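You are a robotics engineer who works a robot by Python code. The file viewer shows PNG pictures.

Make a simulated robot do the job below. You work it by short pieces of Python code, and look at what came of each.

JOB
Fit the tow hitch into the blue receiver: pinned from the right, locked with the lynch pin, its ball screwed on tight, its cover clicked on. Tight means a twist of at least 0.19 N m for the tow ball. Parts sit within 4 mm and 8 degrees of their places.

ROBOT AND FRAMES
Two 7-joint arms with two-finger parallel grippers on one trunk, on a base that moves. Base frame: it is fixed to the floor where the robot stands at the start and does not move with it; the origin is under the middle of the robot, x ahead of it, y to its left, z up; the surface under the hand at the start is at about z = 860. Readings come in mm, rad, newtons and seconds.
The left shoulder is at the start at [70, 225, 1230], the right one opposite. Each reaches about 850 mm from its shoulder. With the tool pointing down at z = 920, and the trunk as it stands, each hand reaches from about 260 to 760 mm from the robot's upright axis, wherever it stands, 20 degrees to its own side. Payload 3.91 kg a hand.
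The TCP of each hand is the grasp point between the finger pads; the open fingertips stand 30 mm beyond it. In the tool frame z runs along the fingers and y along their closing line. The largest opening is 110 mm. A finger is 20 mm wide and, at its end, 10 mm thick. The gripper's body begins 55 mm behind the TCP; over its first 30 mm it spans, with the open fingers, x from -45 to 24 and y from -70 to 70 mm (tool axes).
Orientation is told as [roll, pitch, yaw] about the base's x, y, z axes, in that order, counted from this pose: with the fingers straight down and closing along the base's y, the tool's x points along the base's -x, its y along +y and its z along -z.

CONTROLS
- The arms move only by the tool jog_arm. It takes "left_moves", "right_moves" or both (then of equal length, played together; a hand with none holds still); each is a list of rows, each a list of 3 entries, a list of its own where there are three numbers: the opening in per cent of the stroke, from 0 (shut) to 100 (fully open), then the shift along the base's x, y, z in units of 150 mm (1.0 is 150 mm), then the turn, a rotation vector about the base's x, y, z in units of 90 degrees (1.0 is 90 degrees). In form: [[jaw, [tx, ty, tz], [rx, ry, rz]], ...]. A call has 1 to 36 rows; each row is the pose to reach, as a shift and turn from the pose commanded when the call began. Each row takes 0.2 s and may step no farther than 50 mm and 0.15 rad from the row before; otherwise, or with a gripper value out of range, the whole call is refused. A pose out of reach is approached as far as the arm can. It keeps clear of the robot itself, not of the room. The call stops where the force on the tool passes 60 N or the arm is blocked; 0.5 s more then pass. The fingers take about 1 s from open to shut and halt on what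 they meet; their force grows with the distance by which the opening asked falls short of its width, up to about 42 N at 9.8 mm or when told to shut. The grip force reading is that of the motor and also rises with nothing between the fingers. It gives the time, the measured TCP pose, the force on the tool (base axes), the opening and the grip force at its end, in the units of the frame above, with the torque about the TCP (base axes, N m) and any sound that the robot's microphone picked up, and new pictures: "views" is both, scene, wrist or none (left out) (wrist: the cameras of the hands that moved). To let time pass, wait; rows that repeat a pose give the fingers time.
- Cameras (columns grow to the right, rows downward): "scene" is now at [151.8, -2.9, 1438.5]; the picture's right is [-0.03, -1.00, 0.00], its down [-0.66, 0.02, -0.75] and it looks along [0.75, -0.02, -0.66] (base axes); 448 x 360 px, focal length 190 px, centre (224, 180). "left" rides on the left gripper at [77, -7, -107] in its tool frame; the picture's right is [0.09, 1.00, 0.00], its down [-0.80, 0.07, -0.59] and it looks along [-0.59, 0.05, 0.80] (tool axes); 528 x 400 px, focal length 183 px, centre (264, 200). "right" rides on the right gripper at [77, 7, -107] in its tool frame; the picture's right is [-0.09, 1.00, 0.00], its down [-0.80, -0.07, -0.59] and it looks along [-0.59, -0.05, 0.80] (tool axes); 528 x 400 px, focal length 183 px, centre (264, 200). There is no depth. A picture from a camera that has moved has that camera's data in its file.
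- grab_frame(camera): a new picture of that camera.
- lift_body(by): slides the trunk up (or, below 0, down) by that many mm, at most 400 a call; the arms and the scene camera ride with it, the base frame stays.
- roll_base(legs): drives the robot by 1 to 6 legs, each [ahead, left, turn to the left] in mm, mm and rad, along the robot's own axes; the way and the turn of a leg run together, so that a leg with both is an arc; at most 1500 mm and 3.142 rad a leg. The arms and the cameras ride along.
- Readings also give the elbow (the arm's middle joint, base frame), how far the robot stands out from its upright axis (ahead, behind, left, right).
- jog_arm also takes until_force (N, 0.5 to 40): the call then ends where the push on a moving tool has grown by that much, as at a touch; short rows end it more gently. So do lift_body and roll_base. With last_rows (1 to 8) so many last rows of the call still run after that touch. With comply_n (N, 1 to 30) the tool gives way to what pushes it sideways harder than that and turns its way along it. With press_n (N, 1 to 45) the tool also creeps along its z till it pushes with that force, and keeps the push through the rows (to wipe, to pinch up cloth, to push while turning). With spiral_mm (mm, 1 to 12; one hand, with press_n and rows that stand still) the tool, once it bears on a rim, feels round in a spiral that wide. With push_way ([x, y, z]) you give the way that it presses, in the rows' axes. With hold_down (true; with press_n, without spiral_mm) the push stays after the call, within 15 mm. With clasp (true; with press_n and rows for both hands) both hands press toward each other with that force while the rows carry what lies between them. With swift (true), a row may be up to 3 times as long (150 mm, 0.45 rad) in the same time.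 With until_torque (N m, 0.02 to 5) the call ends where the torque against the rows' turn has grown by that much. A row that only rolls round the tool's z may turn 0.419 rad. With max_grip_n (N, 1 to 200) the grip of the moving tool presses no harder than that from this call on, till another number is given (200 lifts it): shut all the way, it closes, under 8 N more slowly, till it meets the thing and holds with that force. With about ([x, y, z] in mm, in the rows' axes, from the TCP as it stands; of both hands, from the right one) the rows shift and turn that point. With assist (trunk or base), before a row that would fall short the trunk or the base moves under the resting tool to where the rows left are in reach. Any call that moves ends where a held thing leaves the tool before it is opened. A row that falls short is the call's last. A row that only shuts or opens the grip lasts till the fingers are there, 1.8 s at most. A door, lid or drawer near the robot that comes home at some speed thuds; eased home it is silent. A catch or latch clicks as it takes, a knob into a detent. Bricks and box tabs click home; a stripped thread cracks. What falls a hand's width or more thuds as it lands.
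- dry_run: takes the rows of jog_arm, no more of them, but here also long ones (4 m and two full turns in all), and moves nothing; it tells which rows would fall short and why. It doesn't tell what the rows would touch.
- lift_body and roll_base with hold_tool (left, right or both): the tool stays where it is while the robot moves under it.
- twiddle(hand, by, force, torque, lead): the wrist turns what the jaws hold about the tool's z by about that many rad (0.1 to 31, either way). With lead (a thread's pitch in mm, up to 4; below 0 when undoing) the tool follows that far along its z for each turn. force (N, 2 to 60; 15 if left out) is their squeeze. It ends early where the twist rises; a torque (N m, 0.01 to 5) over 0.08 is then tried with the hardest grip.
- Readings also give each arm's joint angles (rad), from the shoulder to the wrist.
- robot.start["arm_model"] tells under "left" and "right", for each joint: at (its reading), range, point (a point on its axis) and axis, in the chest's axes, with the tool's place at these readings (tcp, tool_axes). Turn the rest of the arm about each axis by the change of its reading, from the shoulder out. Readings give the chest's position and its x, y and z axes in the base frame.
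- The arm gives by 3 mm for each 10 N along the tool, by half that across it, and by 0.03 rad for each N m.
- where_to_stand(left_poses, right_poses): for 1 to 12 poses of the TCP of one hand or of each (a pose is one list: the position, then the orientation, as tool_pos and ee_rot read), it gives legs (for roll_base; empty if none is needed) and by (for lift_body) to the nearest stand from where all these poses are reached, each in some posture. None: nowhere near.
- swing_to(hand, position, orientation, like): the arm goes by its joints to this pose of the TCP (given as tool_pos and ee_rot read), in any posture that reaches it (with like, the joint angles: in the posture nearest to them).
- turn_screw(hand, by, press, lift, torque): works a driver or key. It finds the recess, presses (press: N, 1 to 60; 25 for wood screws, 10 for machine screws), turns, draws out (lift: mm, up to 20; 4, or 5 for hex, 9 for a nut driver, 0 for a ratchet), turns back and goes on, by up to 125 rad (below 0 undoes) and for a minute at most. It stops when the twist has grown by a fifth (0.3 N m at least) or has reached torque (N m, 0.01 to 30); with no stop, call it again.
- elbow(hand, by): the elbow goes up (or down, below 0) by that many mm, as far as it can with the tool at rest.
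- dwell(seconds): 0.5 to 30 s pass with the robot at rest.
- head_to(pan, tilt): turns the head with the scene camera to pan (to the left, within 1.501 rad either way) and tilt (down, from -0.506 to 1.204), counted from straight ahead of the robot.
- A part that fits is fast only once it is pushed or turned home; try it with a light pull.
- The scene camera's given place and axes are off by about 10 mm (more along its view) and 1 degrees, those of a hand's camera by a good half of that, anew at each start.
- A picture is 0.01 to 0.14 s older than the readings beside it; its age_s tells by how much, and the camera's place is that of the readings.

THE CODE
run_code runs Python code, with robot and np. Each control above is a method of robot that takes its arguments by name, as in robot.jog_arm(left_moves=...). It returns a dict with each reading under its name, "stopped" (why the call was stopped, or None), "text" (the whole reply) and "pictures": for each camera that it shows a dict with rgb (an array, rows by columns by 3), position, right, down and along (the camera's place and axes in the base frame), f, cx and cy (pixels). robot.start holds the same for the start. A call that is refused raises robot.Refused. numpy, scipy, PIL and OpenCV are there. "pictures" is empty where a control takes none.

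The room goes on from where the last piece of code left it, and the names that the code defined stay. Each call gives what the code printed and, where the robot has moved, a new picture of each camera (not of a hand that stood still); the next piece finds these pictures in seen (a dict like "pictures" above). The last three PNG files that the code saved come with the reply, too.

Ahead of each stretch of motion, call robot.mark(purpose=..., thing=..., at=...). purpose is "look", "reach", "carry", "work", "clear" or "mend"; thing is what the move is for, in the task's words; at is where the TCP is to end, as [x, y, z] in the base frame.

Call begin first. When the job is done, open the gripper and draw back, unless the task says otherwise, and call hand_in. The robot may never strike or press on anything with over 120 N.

Request:
begin()

```text
The code runs in /workdir/runs/start0.
time: 0.0
left_tool_pos: [567.2, 236.2, 1216.6]
left_ee_rot: [-0.001, 0.0, 0.0]
left_contact_force: [-0.1, 1.0, 0.3]
left_wrist_torque: [0.0, 0.04, -0.01]
left_finger_gap: 110.1
left_grasp_force: 0.1
left_joint angles: [2.466, 0.262, -2.513, 1.162, -1.463, 1.005, 2.094]
left_elbow: [263.8, 292.4, 1449.1]
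right_tool_pos: [473.6, -196.8, 1195.6]
right_ee_rot: [0.001, 0.002, -0.001]
right_contact_force: [0.8, 0.3, 0.0]
right_wrist_torque: [0.01, -0.02, 0.03]
right_finger_gap: 110.0
right_grasp_force: 0.1
right_joint angles: [2.574, 0.545, -2.225, 1.702, -1.463, 0.798, 2.485]
right_elbow: [220.6, -368.4, 1449.5]
trunk travel left (down, up): [-725.0, 215.0]
robot x, y, heading: [2.3, 1.4, 0.003]
stands out: [618.0, 265.0, 369.0, 447.0]
chest position: [5.0, -0.6, 1230.9]
chest axes: [[1.0, 0.0, -0.0043], [0.0, 1.0, 0.0001], [0.0043, -0.0001, 1.0]]
head pan, tilt: [-0.028, 0.719]
at 0 s; pictures: scene, right, left
```

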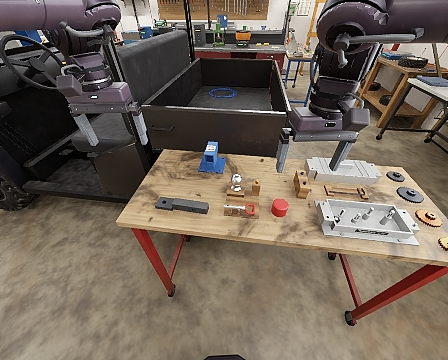

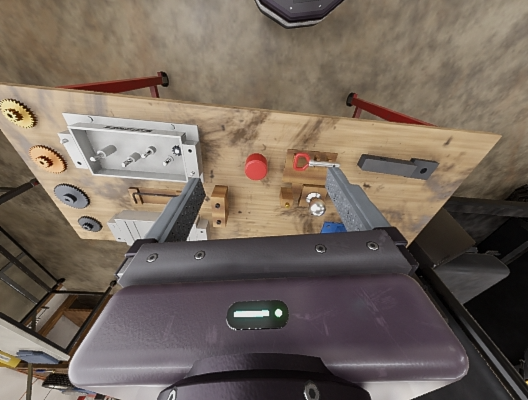

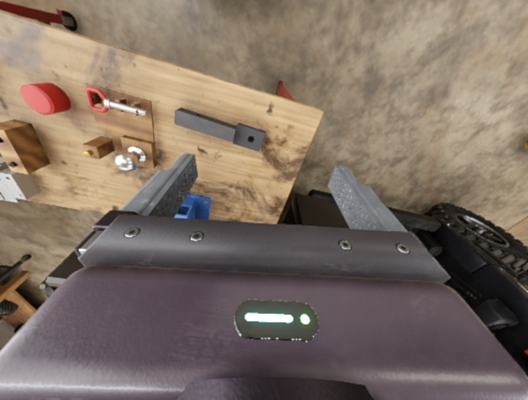

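```python
from PIL import Image
import cv2, os
print(robot.start.keys())
P=robot.start['pictures']
for k,v in P.items():
    print(k,{a:(b if a!='rgb' else b.shape) for a,b in v.items()})
def crop(p,box,s,name):
    im=Image.fromarray(p['rgb'] if isinstance(p,dict) else p).crop(box)
    im=im.resize((im.width*s,im.height*s),Image.BICUBIC); im.save(name)
crop(P['scene'],(140,125,330,235),7,'a.png')
crop(P['left'],(0,60,290,240),4,'b.png')
crop(P['right'],(190,130,450,250),5,'c.png')
print(robot.start['arm_model'])
```

```text
dict_keys(['stopped', 'text', 'time', 'left_tool_pos', 'left_ee_rot', 'left_contact_force', 'left_wrist_torque', 'left_finger_gap', 'left_grasp_force', 'left_joint angles', 'left_elbow', 'right_tool_pos', 'right_ee_rot', 'right_contact_force', 'right_wrist_torque', 'right_finger_gap', 'right_grasp_force', 'right_joint angles', 'right_elbow', 'trunk travel left (down, up)', 'robot x, y, heading', 'stands out', 'chest position', 'chest axes', 'head pan, tilt', 'pictures', 'arm_model'])
scene {'position': array([ 151.8,   -2.9, 1438.5]), 'right': array([-0.0286, -0.9996,  0.    ]), 'down': array([-0.6613,  0.0189, -0.7498]), 'along': array([ 0.7495, -0.0214, -0.6616]), 'f': 190.4, 'cx': 224.0, 'cy': 180.0, 'age_s': 0.044, 'rgb': (360, 448, 3)}
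right {'position': array([ 395.1, -190. , 1303. ]), 'right': array([ 8.860e-02,  9.961e-01, -7.000e-04]), 'down': array([ 0.8006, -0.0708,  0.595 ]), 'along': array([ 0.5926, -0.0533, -0.8038]), 'f': 183.3, 'cx': 264.0, 'cy': 200.0, 'age_s': 0.045, 'rgb': (400, 528, 3)}
left {'position': array([ 490.2,  227.7, 1324.3]), 'right': array([-8.900e-02,  9.961e-01,  8.000e-04]), 'down': array([0.8014, 0.0711, 0.5938]), 'along': array([ 0.5914,  0.0535, -0.8046]), 'f': 183.3, 'cx': 264.0, 'cy': 200.0, 'age_s': 0.03, 'rgb': (400, 528, 3)}
{'left': {'at': [2.46632, 0.26197, -2.51293, 1.16187, -1.46189, 1.00566, 2.09474], 'range': [[-1.15192, 2.96706], [-0.40143, 2.56563], [-2.56563, 2.56563], [0.03491, 2.51327], [-1.46608, 1.46608], [-2.00713, 2.00713], [-3.00197, 3.00197]], 'point': [[64.7, 155.2, 0.5], [64.7, 225.2, 0.4], [118.7, 248.5, 68.5], [259.4, 291.5, 219.7], [523.1, 181.6, 222.1], [555.1, 236.4, 182.2], [555.6, 236.4, 127.2]], 'axis': [[0.0, -1.0, 0.0001], [-0.7832, 0.0001, 0.6217], [-0.6005, -0.259, -0.7565], [0.3304, 0.7811, -0.5298], [-0.2614, -0.4636, -0.8466], [-0.8656, 0.5007, -0.0068], [-0.0079, -0.0001, 1.0]], 'slides': [False, False, False, False, False, False, False], 'tcp': [556.6, 236.4, -7.8], 'tool_axes': [[-1.0, 0.0005, -0.0079], [0.0005, 1.0, 0.0001], [0.0079, 0.0001, -1.0]]}, 'right': {'at': [2.57454, 0.54524, -2.2246, 1.70117, -1.46276, 0.79814, 2.48535], 'range': [[-1.15192, 2.96706], [-0.40143, 2.56563], [-2.56563, 2.56563], [0.03491, 2.51327], [-1.46608, 1.46608], [-2.00713, 2.00713], [-3.00197, 3.00197]], 'point': [[64.7, -154.8, 0.5], [64.7, -224.8, 0.5], [105.7, -271.5, 65.6], [216.2, -366.8, 217.9], [417.7, -164.4, 212.2], [460.6, -197.2, 160.2], [461.0, -197.2, 105.2]], 'axis': [[0.0, -1.0, 0.0001], [0.8458, -0.0001, -0.5335], [0.4562, -0.5186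, 0.7232], [-0.503, 0.5201, 0.6902], [0.5477, -0.426, 0.7201], [0.6104, 0.7921, 0.0043], [0.0072, -0.0002, -1.0]], 'slides': [False, False, False, False, False, False, False], 'tcp': [462.0, -197.2, -29.8], 'tool_axes': [[-1.0, 0.0003, -0.0072], [0.0003, 1.0, -0.0002], [0.0072, -0.0002, -1.0]]}}
at 0 s; pictures: a.png, b.png, c.png
```

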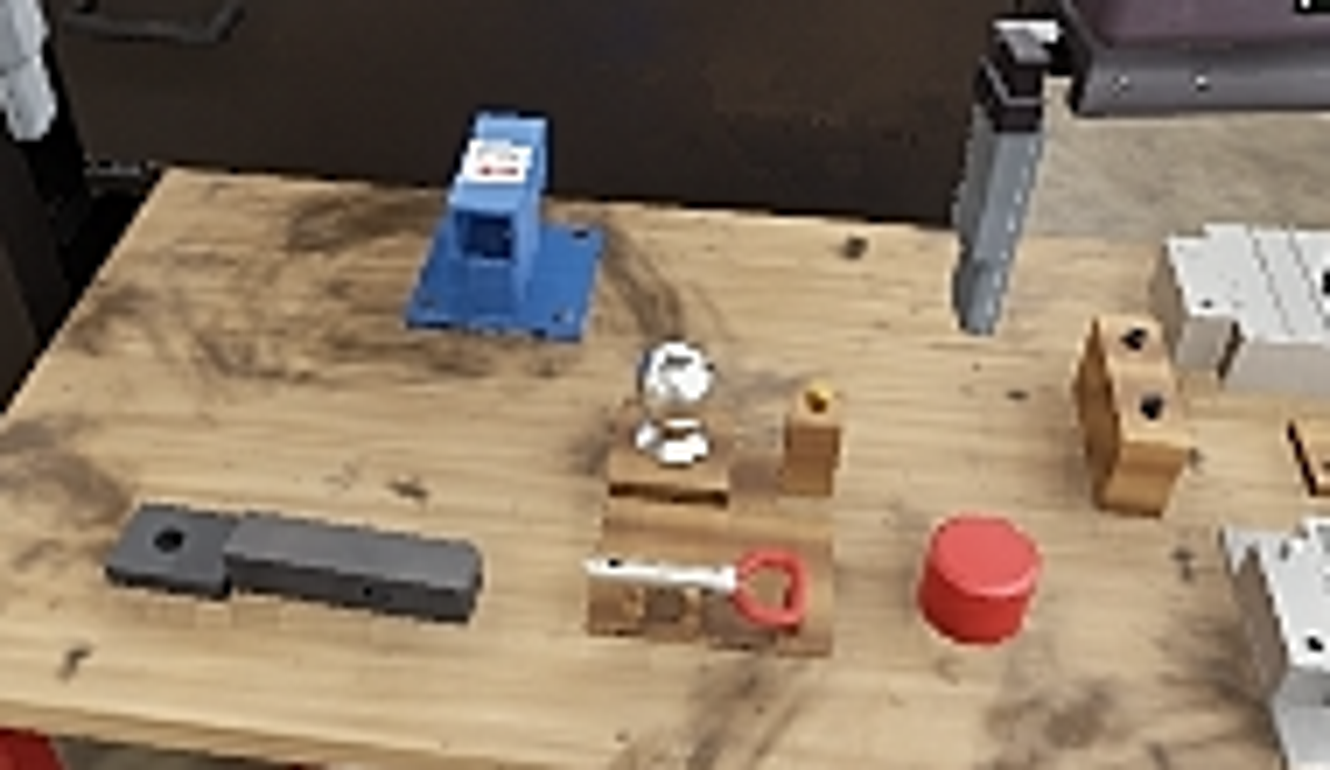

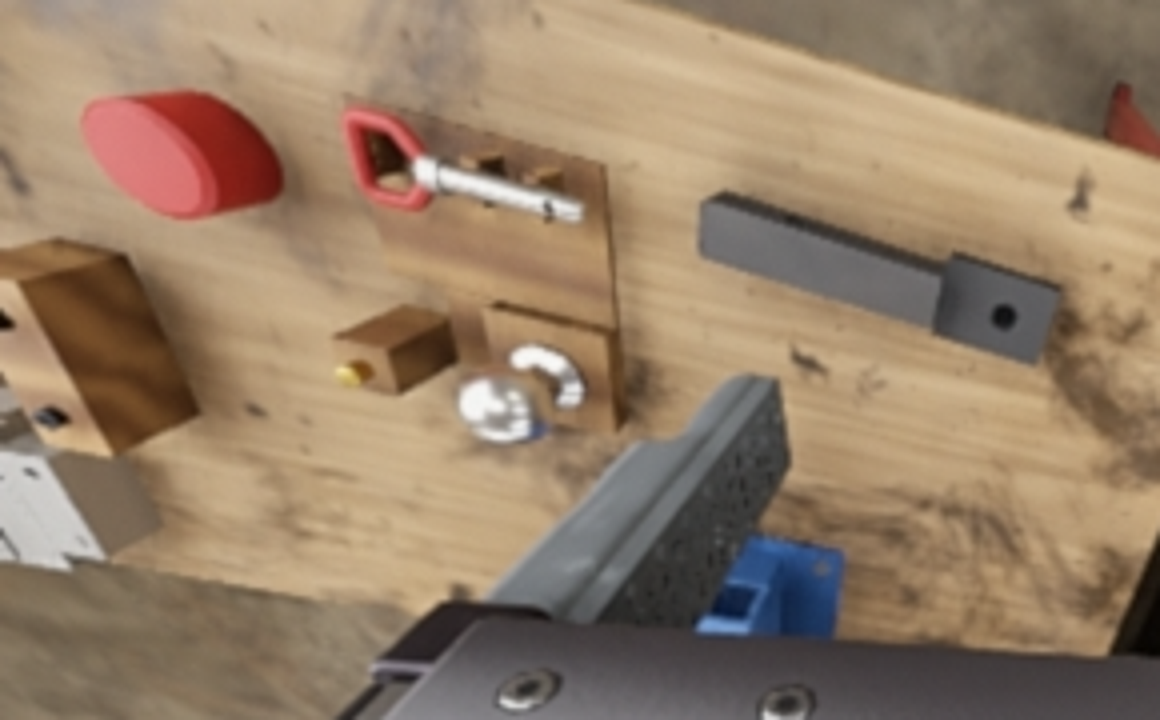

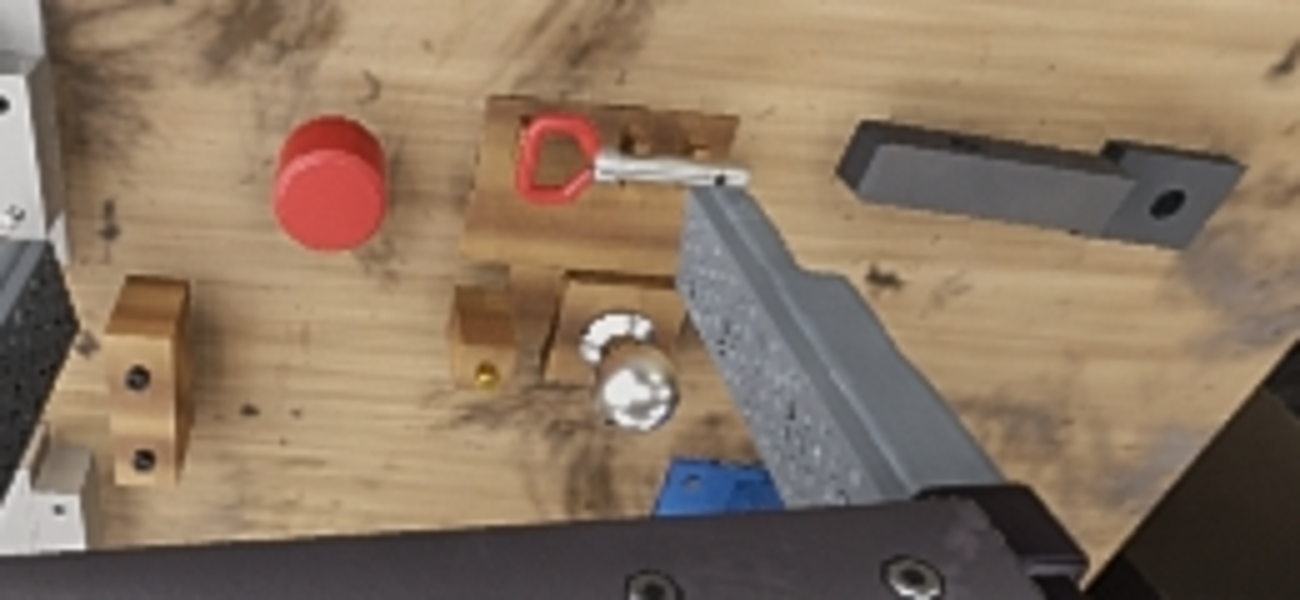

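```python
from scipy.spatial.transform import Rotation as Rot
from scipy.optimize import least_squares
np.set_printoptions(precision=2,suppress=True,linewidth=160)
def ray(p,u,v):
    d=p['along']+p['right']*(u-p['cx'])/p['f']+p['down']*(v-p['cy'])/p['f']
    return np.array(p['position'],float),d/np.linalg.norm(d)
def onz(p,u,v,z):
    o,d=ray(p,u,v); return o+d*(z-o[2])/d[2]
def proj(p,X):
    X=np.atleast_2d(X)-p['position']; z=X@p['along']
    return np.stack([p['cx']+p['f']*(X@p['right'])/z,p['cy']+p['f']*(X@p['down'])/z],-1)
def tri(obs):
    A=np.zeros((3,3));b=np.zeros(3)
    for p,u,v in obs:
        o,d=ray(p,u,v);M=np.eye(3)-np.outer(d,d);A+=M;b+=M@o
    X=np.linalg.solve(A,b)
    return X,[np.round(proj(p,X)[0]-[u,v],1).tolist() for p,u,v in obs]
S0,L0,R0=P['scene'],P['left'],P['right']
s=lambda x,y:(S0,140+x/7,125+y/7)
l=lambda x,y:(L0,x/4,60+y/4)
r=lambda x,y:(R0,190+x/5,130+y/5)
for n,o in dict(hole=[s(169,540),l(1004,316),r(1167,203)],
  lynch=[s(818,397),l(350,374),r(486,375)],
  ball=[s(677,375),l(497,408),r(637,394)],
  pinhole=[s(613,563),l(549,206),r(720,180)],
  cover=[s(984,555),l(143,158),r(331,199)],
  barA=[s(474,581),l(701,207),r(877,143)],
  barB=[s(481,541),l(700,255),r(858,198)],
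  tongA=[s(105,566),l(1058,291),r(1244,167)],
  tongB=[s(141,504),l(1034,364),r(1187,250)],
  boardA=[s(588,633),l(606,164),r(739,117)],
  boardB=[s(832,655),l(345,95),r(488,97)],
  bolt1=[s(1152,405),l(0,318),r(137,378)],
  bolt2=[s(1134,338),l(49,417),r(143,459)],
  plateR=[s(581,340),r(673,460)],
  plateL=[s(406,325),l(845,551)],
  ).items():
    print(n,*tri(o), tri(o[1:])[0] if len(o)>2 else '')
crop(S0,(190,132,235,180),20,'a.png')
crop(S0,(215,165,295,225),14,'b.png')
crop(S0,(150,190,215,220),18,'c.png')
```

```text
hole [647.62 208.19 880.32] [[1.6, 2.3], [-0.8, 4.3], [4.8, -0.9]] [647.96 207.18 869.19]
lynch [ 688.25 -150.36  939.41] [[1.3, 2.6], [-1.4, 2.9], [2.8, 1.1]] [ 688.7  -155.96  929.33]
ball [702.09 -73.7  944.05] [[1.4, 2.8], [-1.3, 3.8], [3.2, 0.7]] [702.45 -78.56 933.63]
pinhole [601.73 -33.88 906.06] [[1.4, 2.5], [-1.0, 4.7], [3.7, -0.6]] [600.77 -37.92 896.21]
cover [ 591.09 -220.08  918.96] [[0.9, 2.4], [-2.4, 3.4], [2.5, 0.3]] [ 590.59 -225.63  908.66]
barA [596.47  40.82 897.1 ] [[0.7, 3.1], [-1.8, 4.2], [3.5, 0.5]] [595.2   39.28 884.78]
barB [621.88  36.91 900.15] [[1.0, 2.9], [-1.6, 4.6], [3.6, -0.1]] [621.11  34.74 888.52]
tongA [630.37 239.45 879.5 ] [[1.6, 2.4], [-1.0, 4.6], [5.3, -1.1]] [630.56 239.2  867.92]
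tongB [676.07 229.2  880.93] [[1.7, 2.1], [-0.6, 4.1], [4.5, -1.2]] [676.77 227.92 871.05]
boardA [585.4  -17.95 870.99] [[0.7, 2.2], [-1.4, 4.5], [2.9, -0.9]] [584.3  -20.12 861.67]
boardB [ 562.75 -142.28  877.  ] [[0.7, 2.3], [-1.9, 4.4], [2.6, -0.6]] [ 561.5  -146.11  866.72]
bolt1 [ 674.29 -328.16  938.84] [[0.4, 3.1], [-4.6, 3.6], [2.3, 0.9]] [ 675.77 -336.42  925.37]
bolt2 [ 730.25 -337.95  940.57] [[0.7, 2.9], [-3.3, 2.7], [2.2, 1.5]] [ 732.6  -346.61  927.98]
plateR [844.51 -21.33 856.52] [[0.7, 1.8], [1.3, 2.5]] 
plateL [816.46  99.11 897.91] [[-1.0, 1.4], [-1.8, 1.9]]
at 0 s; pictures: a.png, b.png, c.png
```

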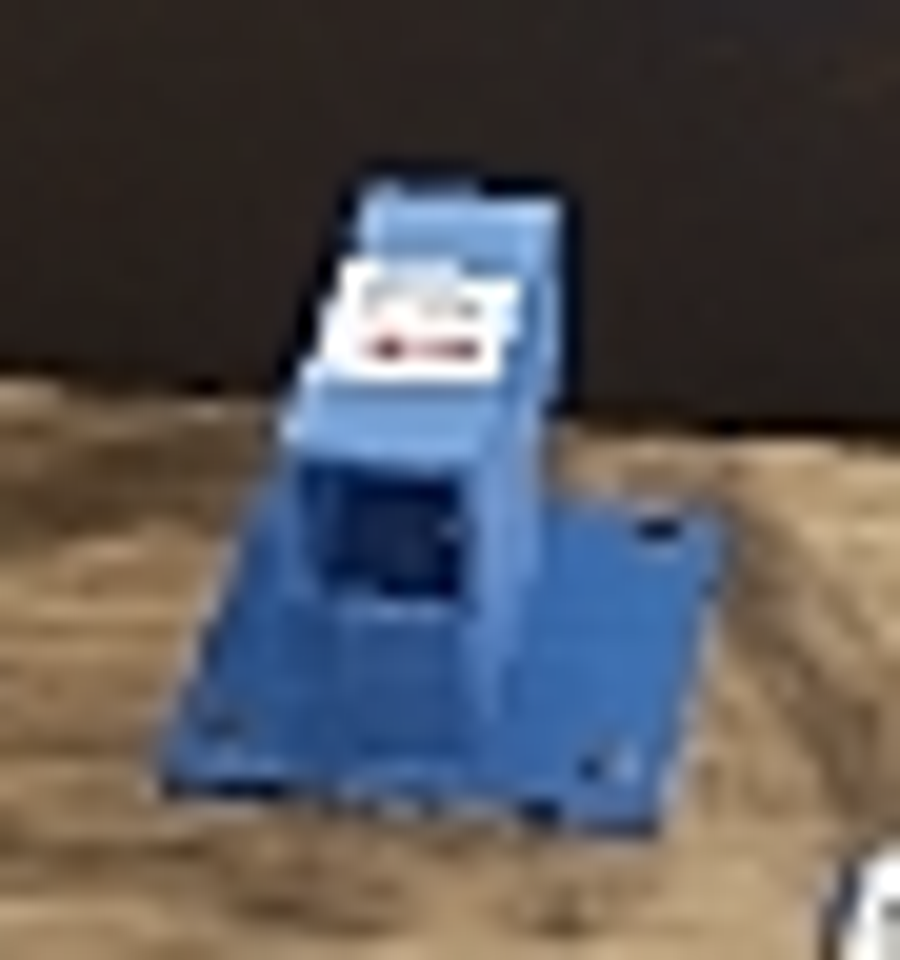

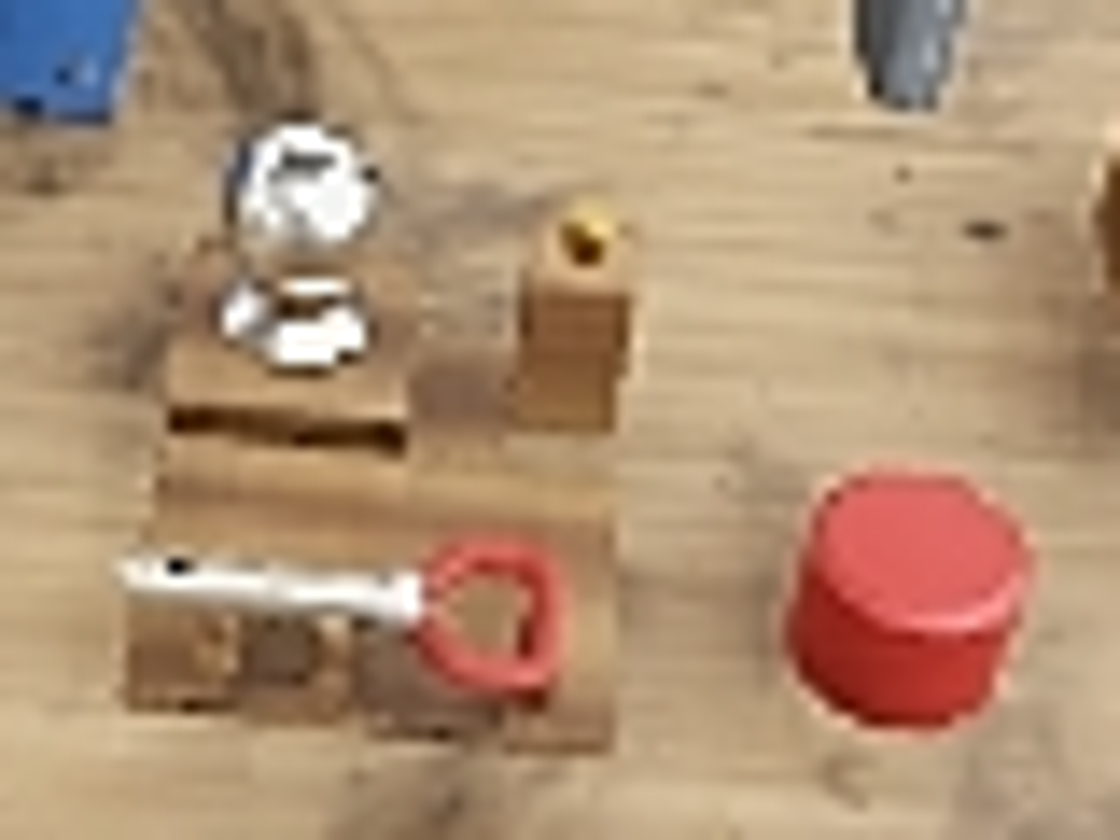

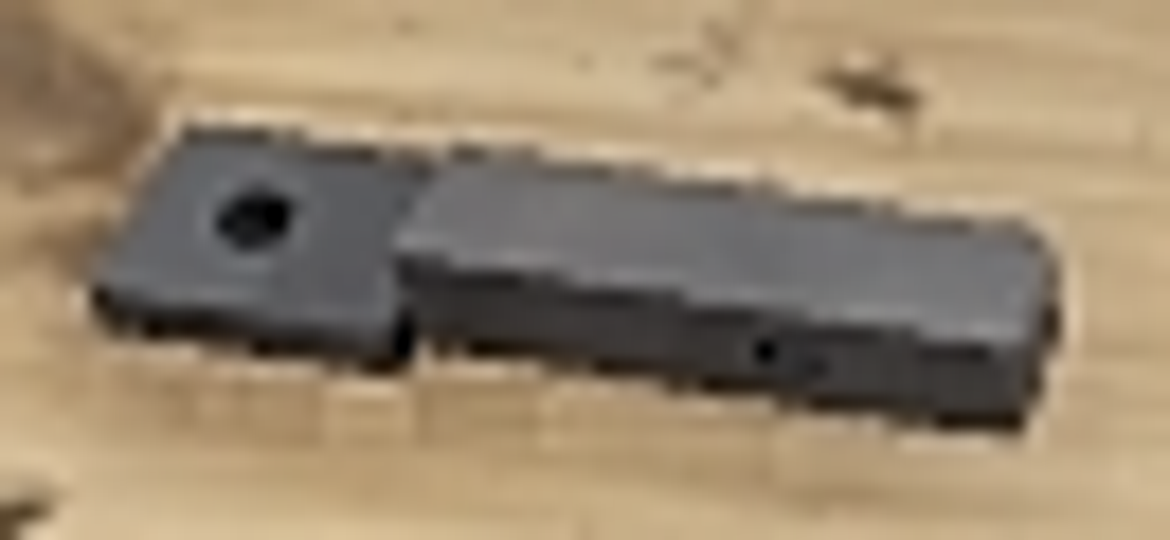

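```python
s2=lambda x,y:(190+x/20,132+y/20)
for n,uv in dict(pl=s2(160,780),pr=s2(660,825),pfr=s2(728,512),e1=(117,222),e2=(448,262),e3=(163,149)).items(): print(n,onz(S0,*uv,868))
for z in (950,970,990,1010):
    print(z,[onz(S0,*s2(*uv),z) for uv in [(283,440),(480,460),(560,205),(365,185)]])
d=np.deg2rad
Lp=[[635,150,885,0,0,d(-103)],[660,75,970,0,0,d(-10)],[790,55,970,0,0,d(-10)],[688,-155,960,0,0,d(-100)],[870,75,1000,0,0,d(-100)],[870,75,1060,0,0,d(-100)]]
Rp=[[588,-115,915,0,0,d(80)],[850,-100,980,0,0,d(80)],[860,-20,980,0,0,d(80)],[702,-78,950,0,0,d(0)],[740,60,1020,0,0,d(0)],[590,-225,900,0,0,0]]
print(robot.where_to_stand(left_poses=Lp,right_poses=Rp)['text'])
print(robot.where_to_stand(left_poses=Lp)['text'])
print(robot.where_to_stand(right_poses=Rp+[[870,75,1060,0,0,d(80)]])['text'])
crop(L0,(100,130,420,270),4,'a.png')
crop(R0,(120,140,440,280),4,'b.png')
crop(S0,(0,0,448,360),3,'c.png')
```

```text
pl [866.72 101.16 868.  ]
pr [846.35 -18.01 868.  ]
pfr [974.57 -38.94 868.  ]
e1 [579.3  372.73 868.  ]
e2 [ 401.58 -692.04  868.  ]
e3 [1067.88  309.86  868.  ]
950 [array([888.02,  67.19, 950.  ]), array([878.57,  21.92, 950.  ]), array([991.31,   3.15, 950.  ]), array([1002.55,   52.23,  950.  ])]
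970 [array([857.87,  64.32, 970.  ]), array([848.82,  20.91, 970.  ]), array([956.94,   2.9 , 970.  ]), array([967.72,  49.97, 970.  ])]
990 [array([827.73,  61.45, 990.  ]), array([819.06,  19.89, 990.  ]), array([922.57,   2.65, 990.  ]), array([932.89,  47.71, 990.  ])]
1010 [array([ 797.59,   58.58, 1010.  ]), array([ 789.31,   18.88, 1010.  ]), array([ 888.2 ,    2.41, 1010.  ]), array([ 898.06,   45.46, 1010.  ])]
legs: [[300.0, 0.0, 0.0]]
by: 0.0
legs: [[300.0, 0.0, 0.0]]
by: 0.0
legs: [[300.0, 150.0, 0.0]]
by: 0.0
at 0 s; pictures: scene, a.png, b.png, c.png
```

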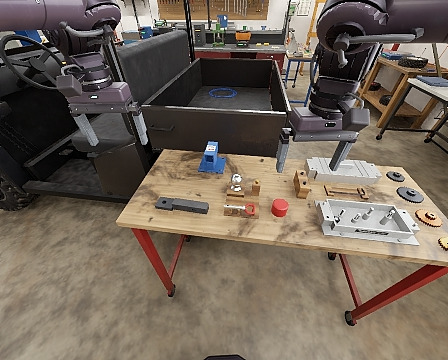

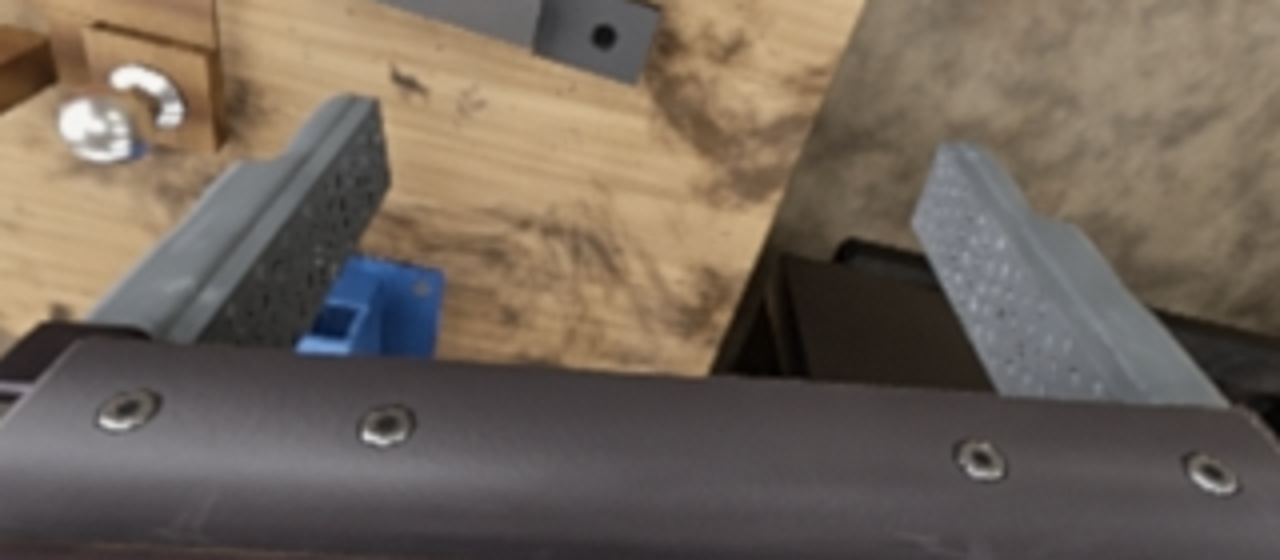

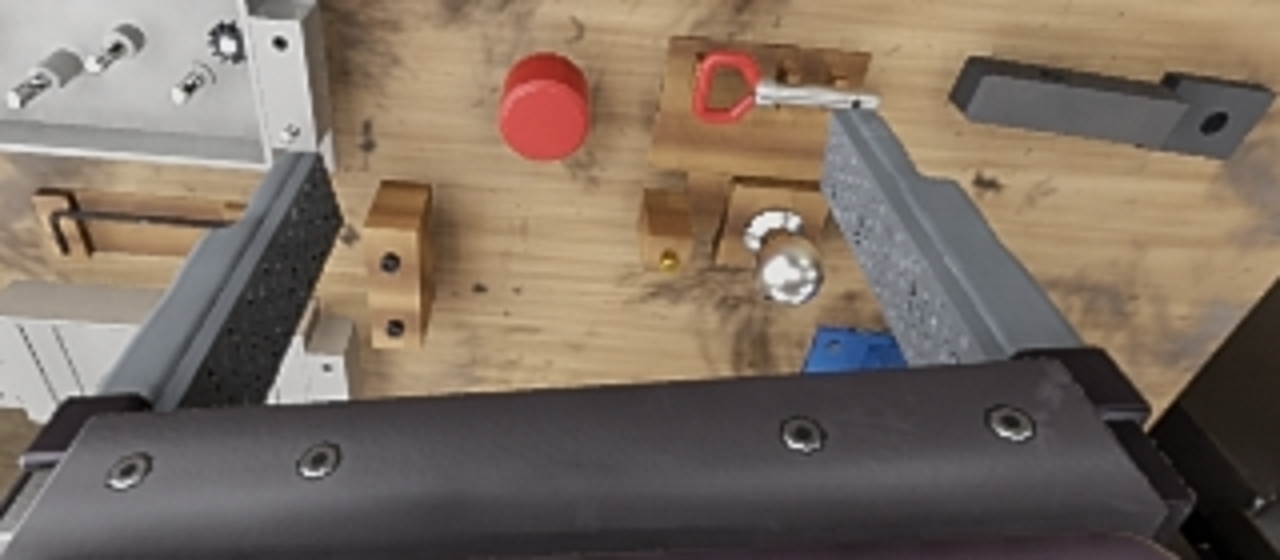

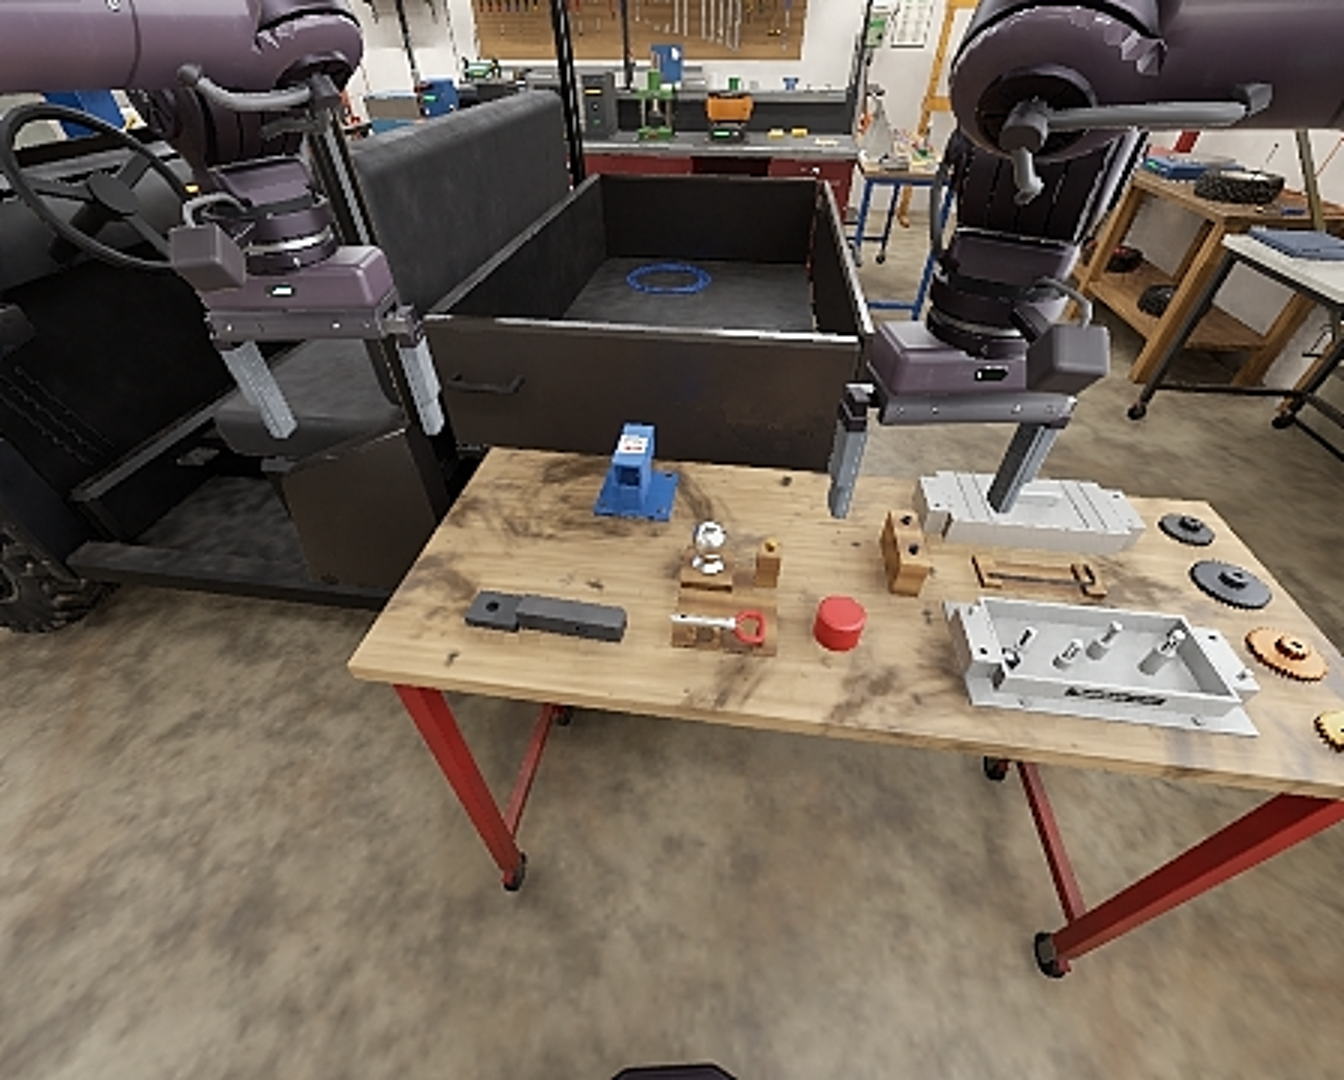

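```python
AM=robot.start['arm_model']
RD=np.diag([-1.,1,-1])
def Rtool(rpy): return Rot.from_euler('xyz',rpy).as_matrix()@RD
def rpy_of(R): return Rot.from_matrix(R@RD).as_euler('xyz')
def fk(h,q,full=False):
    m=AM[h];R=np.eye(3);t=np.zeros(3);pts=[]
    for i in range(7):
        a=np.array(m['axis'][i]);a=a/np.linalg.norm(a);p=np.array(m['point'][i])
        pts.append(R@p+t)
        Ri=cv2.Rodrigues(a*(q[i]-m['at'][i]))[0]
        t=t+R@(p-Ri@p);R=R@Ri
    out=(R@np.array(m['tcp'])+t,R@np.array(m['tool_axes']).T)
    return out+(pts,) if full else out
def ik(h,pos,R,chest,q0=None):
    m=AM[h];lo,hi=np.array(m['range']).T
    q0=np.clip(np.array(m['at'] if q0 is None else q0),lo+1e-3,hi-1e-3)
    def f(q):
        p,Rq=fk(h,q)
        return np.r_[p+chest-pos,300*Rot.from_matrix(Rq@R.T).as_rotvec(),0.5*(q-q0)]
    o=least_squares(f,q0,bounds=(lo,hi))
    return o.x,np.linalg.norm(o.fun[:6])
Lp=[[635,150,885,0,0,d(-103)],[660,75,970,0,0,d(-10)],[790,55,970,0,0,d(-10)],[688,-155,960,0,0,d(-100)],[870,75,1000,0,0,d(-100)],[870,75,1060,0,0,d(-100)]]
Rp=[[588,-115,915,0,0,d(80)],[850,-100,980,0,0,d(80)],[860,-20,980,0,0,d(80)],[688,-155,960,0,0,d(80)],[870,75,1060,0,0,d(170)],[870,75,1000,0,0,d(260)],[702,-78,950,0,0,d(180)],[740,60,1020,0,0,d(90)],[740,60,1020,0,0,d(0)],[590,-225,900,0,0,0]]
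for bx,by in [(240,0),(280,0),(280,40)]:
    print(bx,by)
    for h,ps in (('left',Lp),('right',Rp)):
        q=None
        for p in ps:
            q,e=ik(h,np.array(p[:3]),Rtool(p[3:]),np.array([bx+5,by,1231]),q)
            print('  ',h,p[:3],round(np.rad2deg(p[5])),q,round(e,1))
```

```text
240 0
   left [635, 150, 885] -103 [ 2.11  0.38 -2.56  2.07 -0.69  0.14  1.26] 0.0
   left [660, 75, 970] -10 [ 2.09  0.36 -2.17  1.95 -1.03  0.31  2.93] 0.0
   left [790, 55, 970] -10 [ 2.    0.1  -2.29  1.37 -0.99  0.55  2.67] 0.0
   left [688, -155, 960] -100 [ 2.01 -0.4  -2.18  1.22 -0.93  0.64  1.53] 0.0
   left [870, 75, 1000] -100 [ 2.   -0.08 -2.57  0.98 -0.84  0.89  1.01] 0.0
   left [870, 75, 1060] -100 [ 2.1  -0.09 -2.57  0.97 -0.92  1.    0.96] 0.0
   right [588, -115, 915] 80 [ 2.09  0.43 -2.34  2.22 -0.88  0.09  1.8 ] 0.0
   right [850, -100, 980] 80 [ 2.03  0.02 -2.56  1.16 -0.78  0.79  1.41] 0.0
   right [860, -20, 980] 80 [ 1.95 -0.19 -2.57  0.93 -0.8   0.9   1.48] 0.0
   right [688, -155, 960] 80 [ 2.3   0.36 -2.57  1.97 -0.71  0.4   1.6 ] 0.0
   right [870, 75, 1060] 170 [ 1.99 -0.4  -2.57  0.67 -0.89  1.11 -0.08] 20.8
   right [870, 75, 1000] 260 [ 1.87 -0.4  -2.57  0.65 -0.87  1.01 -1.65] 19.1
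   right [702, -78, 950] 180 [ 2.05  0.3  -2.25  1.79 -0.97  0.34 -0.13] 0.0
   right [740, 60, 1020] 90 [ 1.93 -0.06 -1.92  1.26 -1.33  0.45  1.31] 0.0
   right [740, 60, 1020] 0 [ 1.82 -0.05 -1.77  1.21 -1.47  0.31  2.81] 0.0
   right [590, -225, 900] 0 [ 1.73  1.03 -2.02  2.22 -1.27 -0.12  2.72] 0.0
280 0
   left [635, 150, 885] -103 [ 2.12  0.41 -2.54  2.19 -0.71  0.05  1.32] 0.0
   left [660, 75, 970] -10 [ 2.03  0.43 -2.06  2.09 -1.12  0.23  3.  ] 0.0
   left [790, 55, 970] -10 [ 1.98  0.21 -2.15  1.54 -1.09  0.42  2.7 ] 0.0
   left [688, -155, 960] -100 [ 2.12 -0.4  -2.19  1.41 -0.78  0.62  1.73] 0.0
   left [870, 75, 1000] -100 [ 2.13 -0.01 -2.57  1.27 -0.71  0.8   1.18] 0.0
   left [870, 75, 1060] -100 [ 2.24 -0.02 -2.56  1.27 -0.76  0.92  1.16] 0.0
   right [588, -115, 915] 80 [ 2.08  0.44 -2.31  2.34 -0.9   0.02  1.9 ] 0.0
   right [850, -100, 980] 80 [ 2.08  0.13 -2.45  1.37 -0.86  0.65  1.43] 0.0
   right [860, -20, 980] 80 [ 2.01 -0.08 -2.42  1.17 -0.88  0.73  1.5 ] 0.0
   right [688, -155, 960] 80 [ 2.31  0.45 -2.5   2.11 -0.79  0.31  1.64] 0.0
   right [870, 75, 1060] 170 [ 2.1  -0.4  -2.57  0.85 -0.76  1.12  0.09] 0.0
   right [870, 75, 1000] 260 [ 1.98 -0.4  -2.57  0.85 -0.75  1.   -1.48] 0.0
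   right [702, -78, 950] 180 [ 2.16  0.28 -2.33  1.96 -0.85  0.33  0.01] 0.0
   right [740, 60, 1020] 90 [ 2.01 -0.02 -1.95  1.48 -1.22  0.48  1.5 ] 0.0
   right [740, 60, 1020] 0 [ 1.87  0.01 -1.78  1.42 -1.41  0.33  2.98] 0.0
   right [590, -225, 900] 0 [ 1.78  1.08 -2.1   2.36 -1.25 -0.17  2.79] 0.0
280 40
   left [635, 150, 885] -103 [ 2.08  0.3  -2.46  2.15 -0.73  0.07  1.43] 0.0
   left [660, 75, 970] -10 [ 1.81  0.36 -1.81  1.98 -1.34  0.15  3.  ] 0.0
   left [790, 55, 970] -10 [ 1.82  0.16 -1.92  1.4  -1.3   0.29  2.64] 0.0
   left [688, -155, 960] -100 [ 1.64 -0.4  -1.69  1.04 -1.47  0.13  1.27] 5.7
   left [870, 75, 1000] -100 [ 1.76  0.03 -1.86  0.91 -1.47  0.32  0.69] 0.0
   left [870, 75, 1060] -100 [ 1.93 -0.   -1.99  0.92 -1.47  0.54  0.7 ] 0.0
   right [588, -115, 915] 80 [ 2.12  0.59 -2.4   2.38 -0.91 -0.01  1.77] 0.0
   right [850, -100, 980] 80 [ 2.1   0.22 -2.47  1.41 -0.88  0.62  1.35] 0.0
   right [860, -20, 980] 80 [ 2.03  0.03 -2.41  1.24 -0.9   0.68  1.43] 0.0
   right [688, -155, 960] 80 [ 2.34  0.57 -2.56  2.13 -0.83  0.29  1.52] 0.0
   right [870, 75, 1060] 170 [ 2.17 -0.29 -2.57  1.03 -0.68  1.05  0.12] 0.0
   right [870, 75, 1000] 260 [ 2.05 -0.29 -2.57  1.02 -0.68  0.94 -1.45] 0.0
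   right [702, -78, 950] 180 [ 2.23  0.35 -2.43  2.02 -0.79  0.33 -0.05] 0.0
   right [740, 60, 1020] 90 [ 2.07  0.09 -2.02  1.61 -1.15  0.49  1.51] 0.0
   right [740, 60, 1020] 0 [ 1.92  0.13 -1.84  1.56 -1.35  0.36  2.99] 0.0
   right [590, -225, 900] 0 [ 1.84  1.25 -2.16  2.35 -1.27 -0.17  2.62] 0.0
at 0 s; pictures: none, as the robot has not moved
```

```python
LOG=[]  # pictures with readings
def keep(tag,pics,r=None):
    for k,p in pics.items():
        LOG.append(dict(tag=tag,cam=k,p=p,r=None if r is None else {a:b for a,b in r.items() if a!='pictures'}))
keep('start',P,robot.start)
robot.mark(purpose='reach',thing='tow hitch',at=[635,150,890])
r=robot.roll_base(legs=[[270,0,0]])
print(r['text'])
keep('roll',r['pictures'],r)
for c in ('left','right'):
    g=robot.grab_frame(camera=c); keep('roll',g['pictures'],r)
print(g.keys()); print(g['text'])
for e in LOG: print(e['tag'],e['cam'],e['p']['position'],e['p']['along']*1000)
```

```text
time: 2.9
left_tool_pos: [838.4, 234.4, 1215.5]
left_ee_rot: [-0.001, 0.004, -0.002]
left_contact_force: [1.1, 0.9, -0.7]
left_wrist_torque: [0.0, 0.02, -0.02]
left_finger_gap: 110.1
left_grasp_force: 0.1
left_joint angles: [2.464, 0.258, -2.515, 1.159, -1.463, 1.009, 2.091]
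left_elbow: [533.0, 291.4, 1449.0]
right_tool_pos: [742.6, -198.7, 1193.4]
right_ee_rot: [0.001, 0.004, -0.003]
right_contact_force: [0.5, 0.4, -0.4]
right_wrist_torque: [-0.02, 0.0, -0.01]
right_finger_gap: 110.0
right_grasp_force: 0.1
right_joint angles: [2.573, 0.545, -2.225, 1.7, -1.463, 0.799, 2.484]
right_elbow: [492.2, -368.4, 1445.2]
trunk travel left (down, up): [-725.0, 215.0]
robot x, y, heading: [267.5, -0.6, -0.002]
stands out: [620.0, 265.0, 368.0, 446.0]
chest position: [275.4, -0.2, 1229.4]
chest axes: [[1.0, -0.0016, -0.0053], [0.0016, 1.0, 0.0001], [0.0053, -0.0002, 1.0]]
head pan, tilt: [-0.028, 0.719]
dict_keys(['stopped', 'text', 'taken', 'pictures'])
taken
start scene [ 151.8   -2.9 1438.5] [ 749.5  -21.4 -661.6]
start right [ 395.1 -190.  1303. ] [ 592.6  -53.3 -803.8]
start left [ 490.2  227.7 1324.3] [ 591.4   53.5 -804.6]
roll scene [ 422.2   -3.4 1438.3] [ 748.8  -22.7 -662.4]
roll left [ 762.4  227.2 1323.9] [ 589.4   51.  -806.2]
roll right [ 666.8 -191.  1302.5] [ 589.   -53.6 -806.4]
at 3 s; pictures: scene, right, left
```

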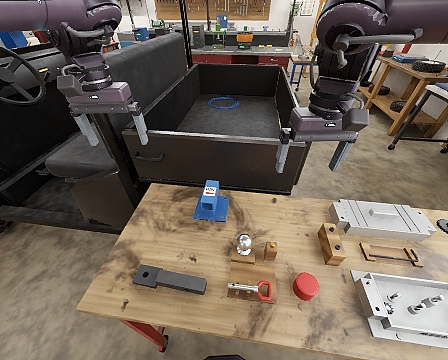

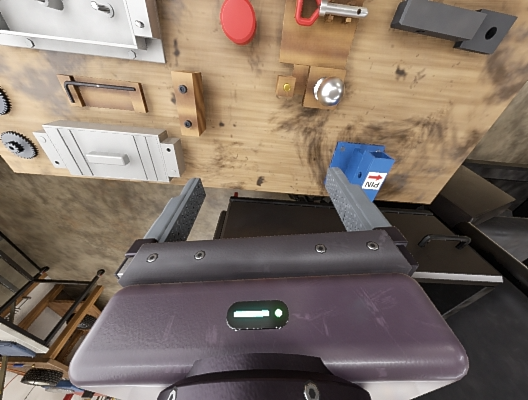

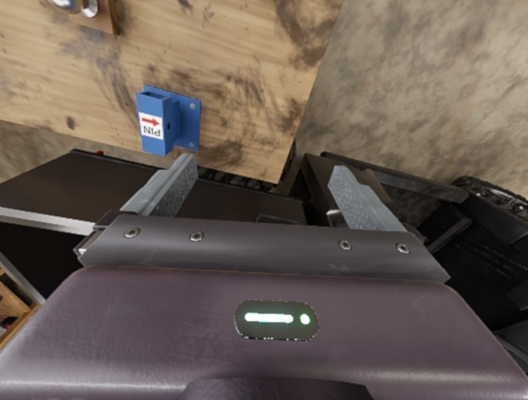

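```python
keep('roll2',seen,r)
for e in LOG[3:]: print(e['tag'],e['cam'],e['p']['position'],e['p']['along']*1000)
S1,L1,R1=seen['scene'],seen['left'],seen['right']
def avg(cam,n=6):
    ps=[robot.grab_frame(camera=cam)['pictures'][cam] for _ in range(n)]
    p=dict(ps[0]); p['rgb']=np.mean([q['rgb'].astype(float) for q in ps],0).round().astype(np.uint8); return p
print(np.abs(LOG[4]['p']['rgb'].astype(int)-L1['rgb']).mean(),np.abs(LOG[5]['p']['rgb'].astype(int)-R1['rgb']).mean())
crop(S1,(185,172,240,228),16,'a.png')
crop(L1,(125,75,210,165),11,'b.png')
crop(R1,(320,132,405,210),12,'c.png')
```

```text
roll scene [ 422.2   -3.4 1438.3] [ 748.8  -22.7 -662.4]
roll left [ 762.4  227.2 1323.9] [ 589.4   51.  -806.2]
roll right [ 666.8 -191.  1302.5] [ 589.   -53.6 -806.4]
roll2 scene [ 422.2   -3.4 1438.3] [ 748.8  -22.7 -662.4]
roll2 right [ 666.8 -191.  1302.5] [ 589.   -53.6 -806.4]
roll2 left [ 762.4  227.2 1323.9] [ 589.4   51.  -806.2]
2.774831123737374 8.07458648989899
at 3 s; pictures: a.png, b.png, c.png
```

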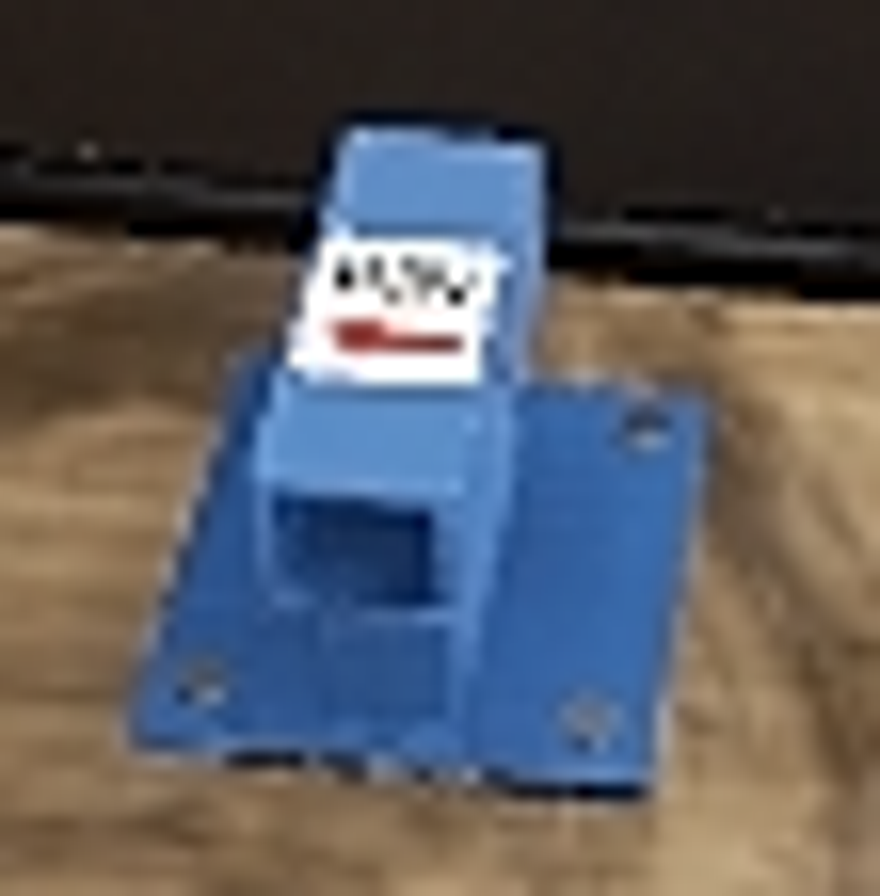

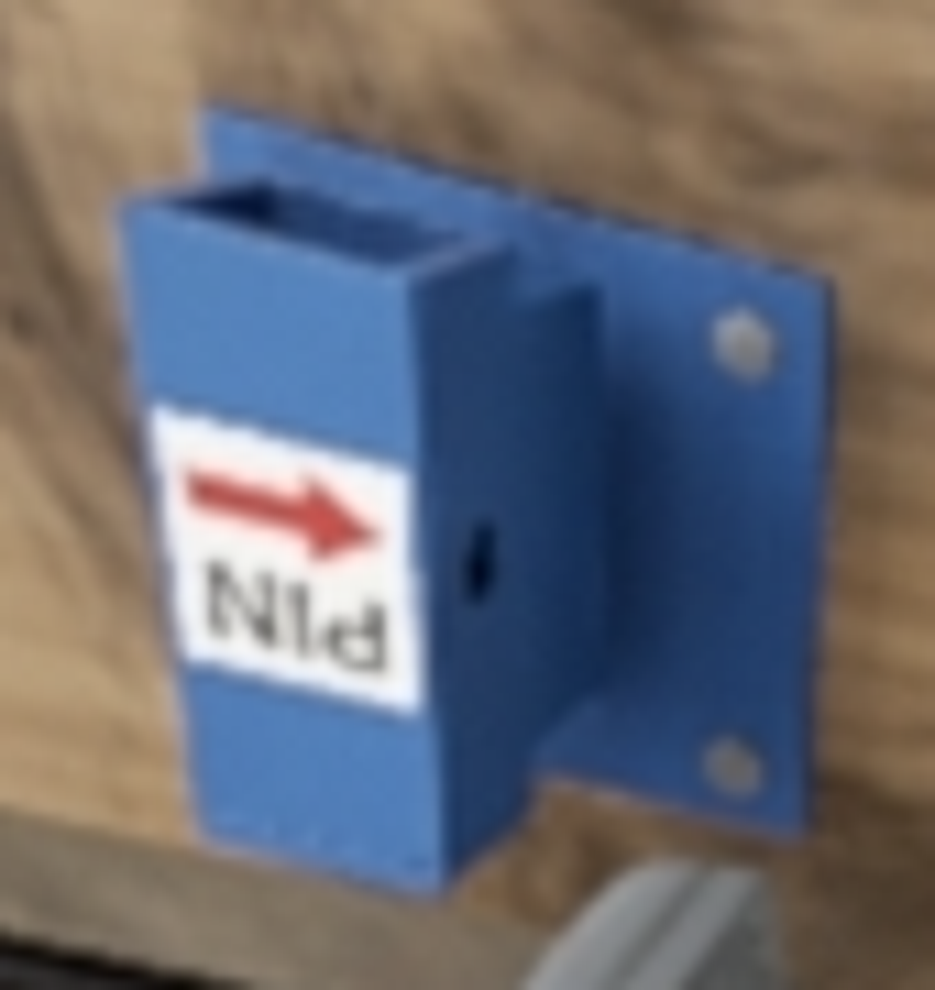

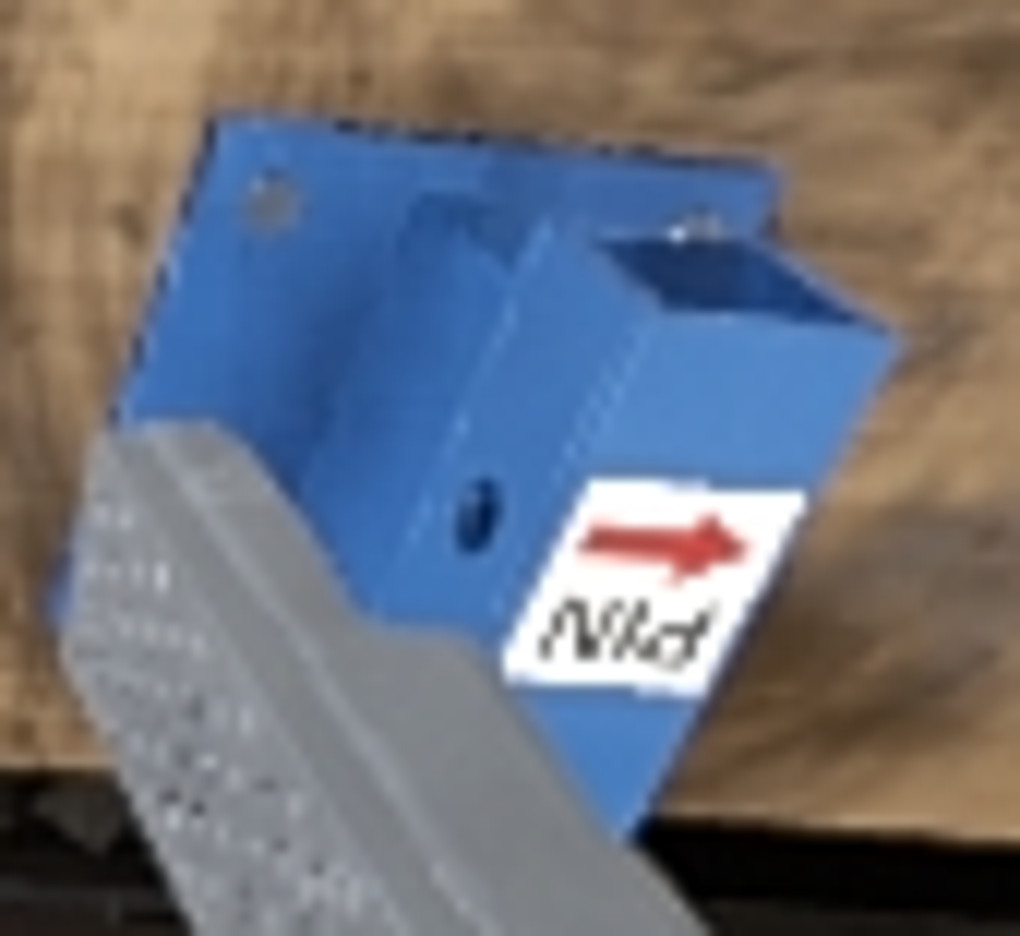

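```python
S1,L1,R1=avg('scene'),avg('left'),avg('right')
FR={}
def addframe(name,cam,p,r):
    FR[name]=dict(cam=cam,p=p,r={a:b for a,b in r.items() if a!='pictures'})
for n,c,p in (('S0','scene',S0),('L0','left',L0),('R0','right',R0)): addframe(n,c,p,robot.start)
for n,c,p in (('S1','scene',S1),('L1','left',L1),('R1','right',R1)): addframe(n,c,p,r)
r_roll=r
X0,X1,Y0,Y1=400,1090,-620,400
def ortho(p,z=860,res=1.0,box=None):
    x0,x1,y0,y1=box or (X0,X1,Y0,Y1)
    xs=np.arange(x1,x0,-res);ys=np.arange(y1,y0,-res)
    G=np.stack(np.broadcast_arrays(xs[:,None],ys[None,:],z),-1).reshape(-1,3).astype(float)
    uv=proj(p,G).reshape(len(xs),len(ys),2).astype(np.float32)-0.5
    dep=((G-p['position'])@p['along']).reshape(len(xs),len(ys))
    uv[dep<10]=-100
    return cv2.remap(p['rgb'],uv[...,0],uv[...,1],cv2.INTER_CUBIC)
ims=[ortho(FR[n]['p']) for n in FR]
Image.fromarray(np.vstack([np.hstack(ims[:3]),np.hstack(ims[3:])])).resize((1836,828)).save('a.png')
```

```text
at 3 s; pictures: a.png
```

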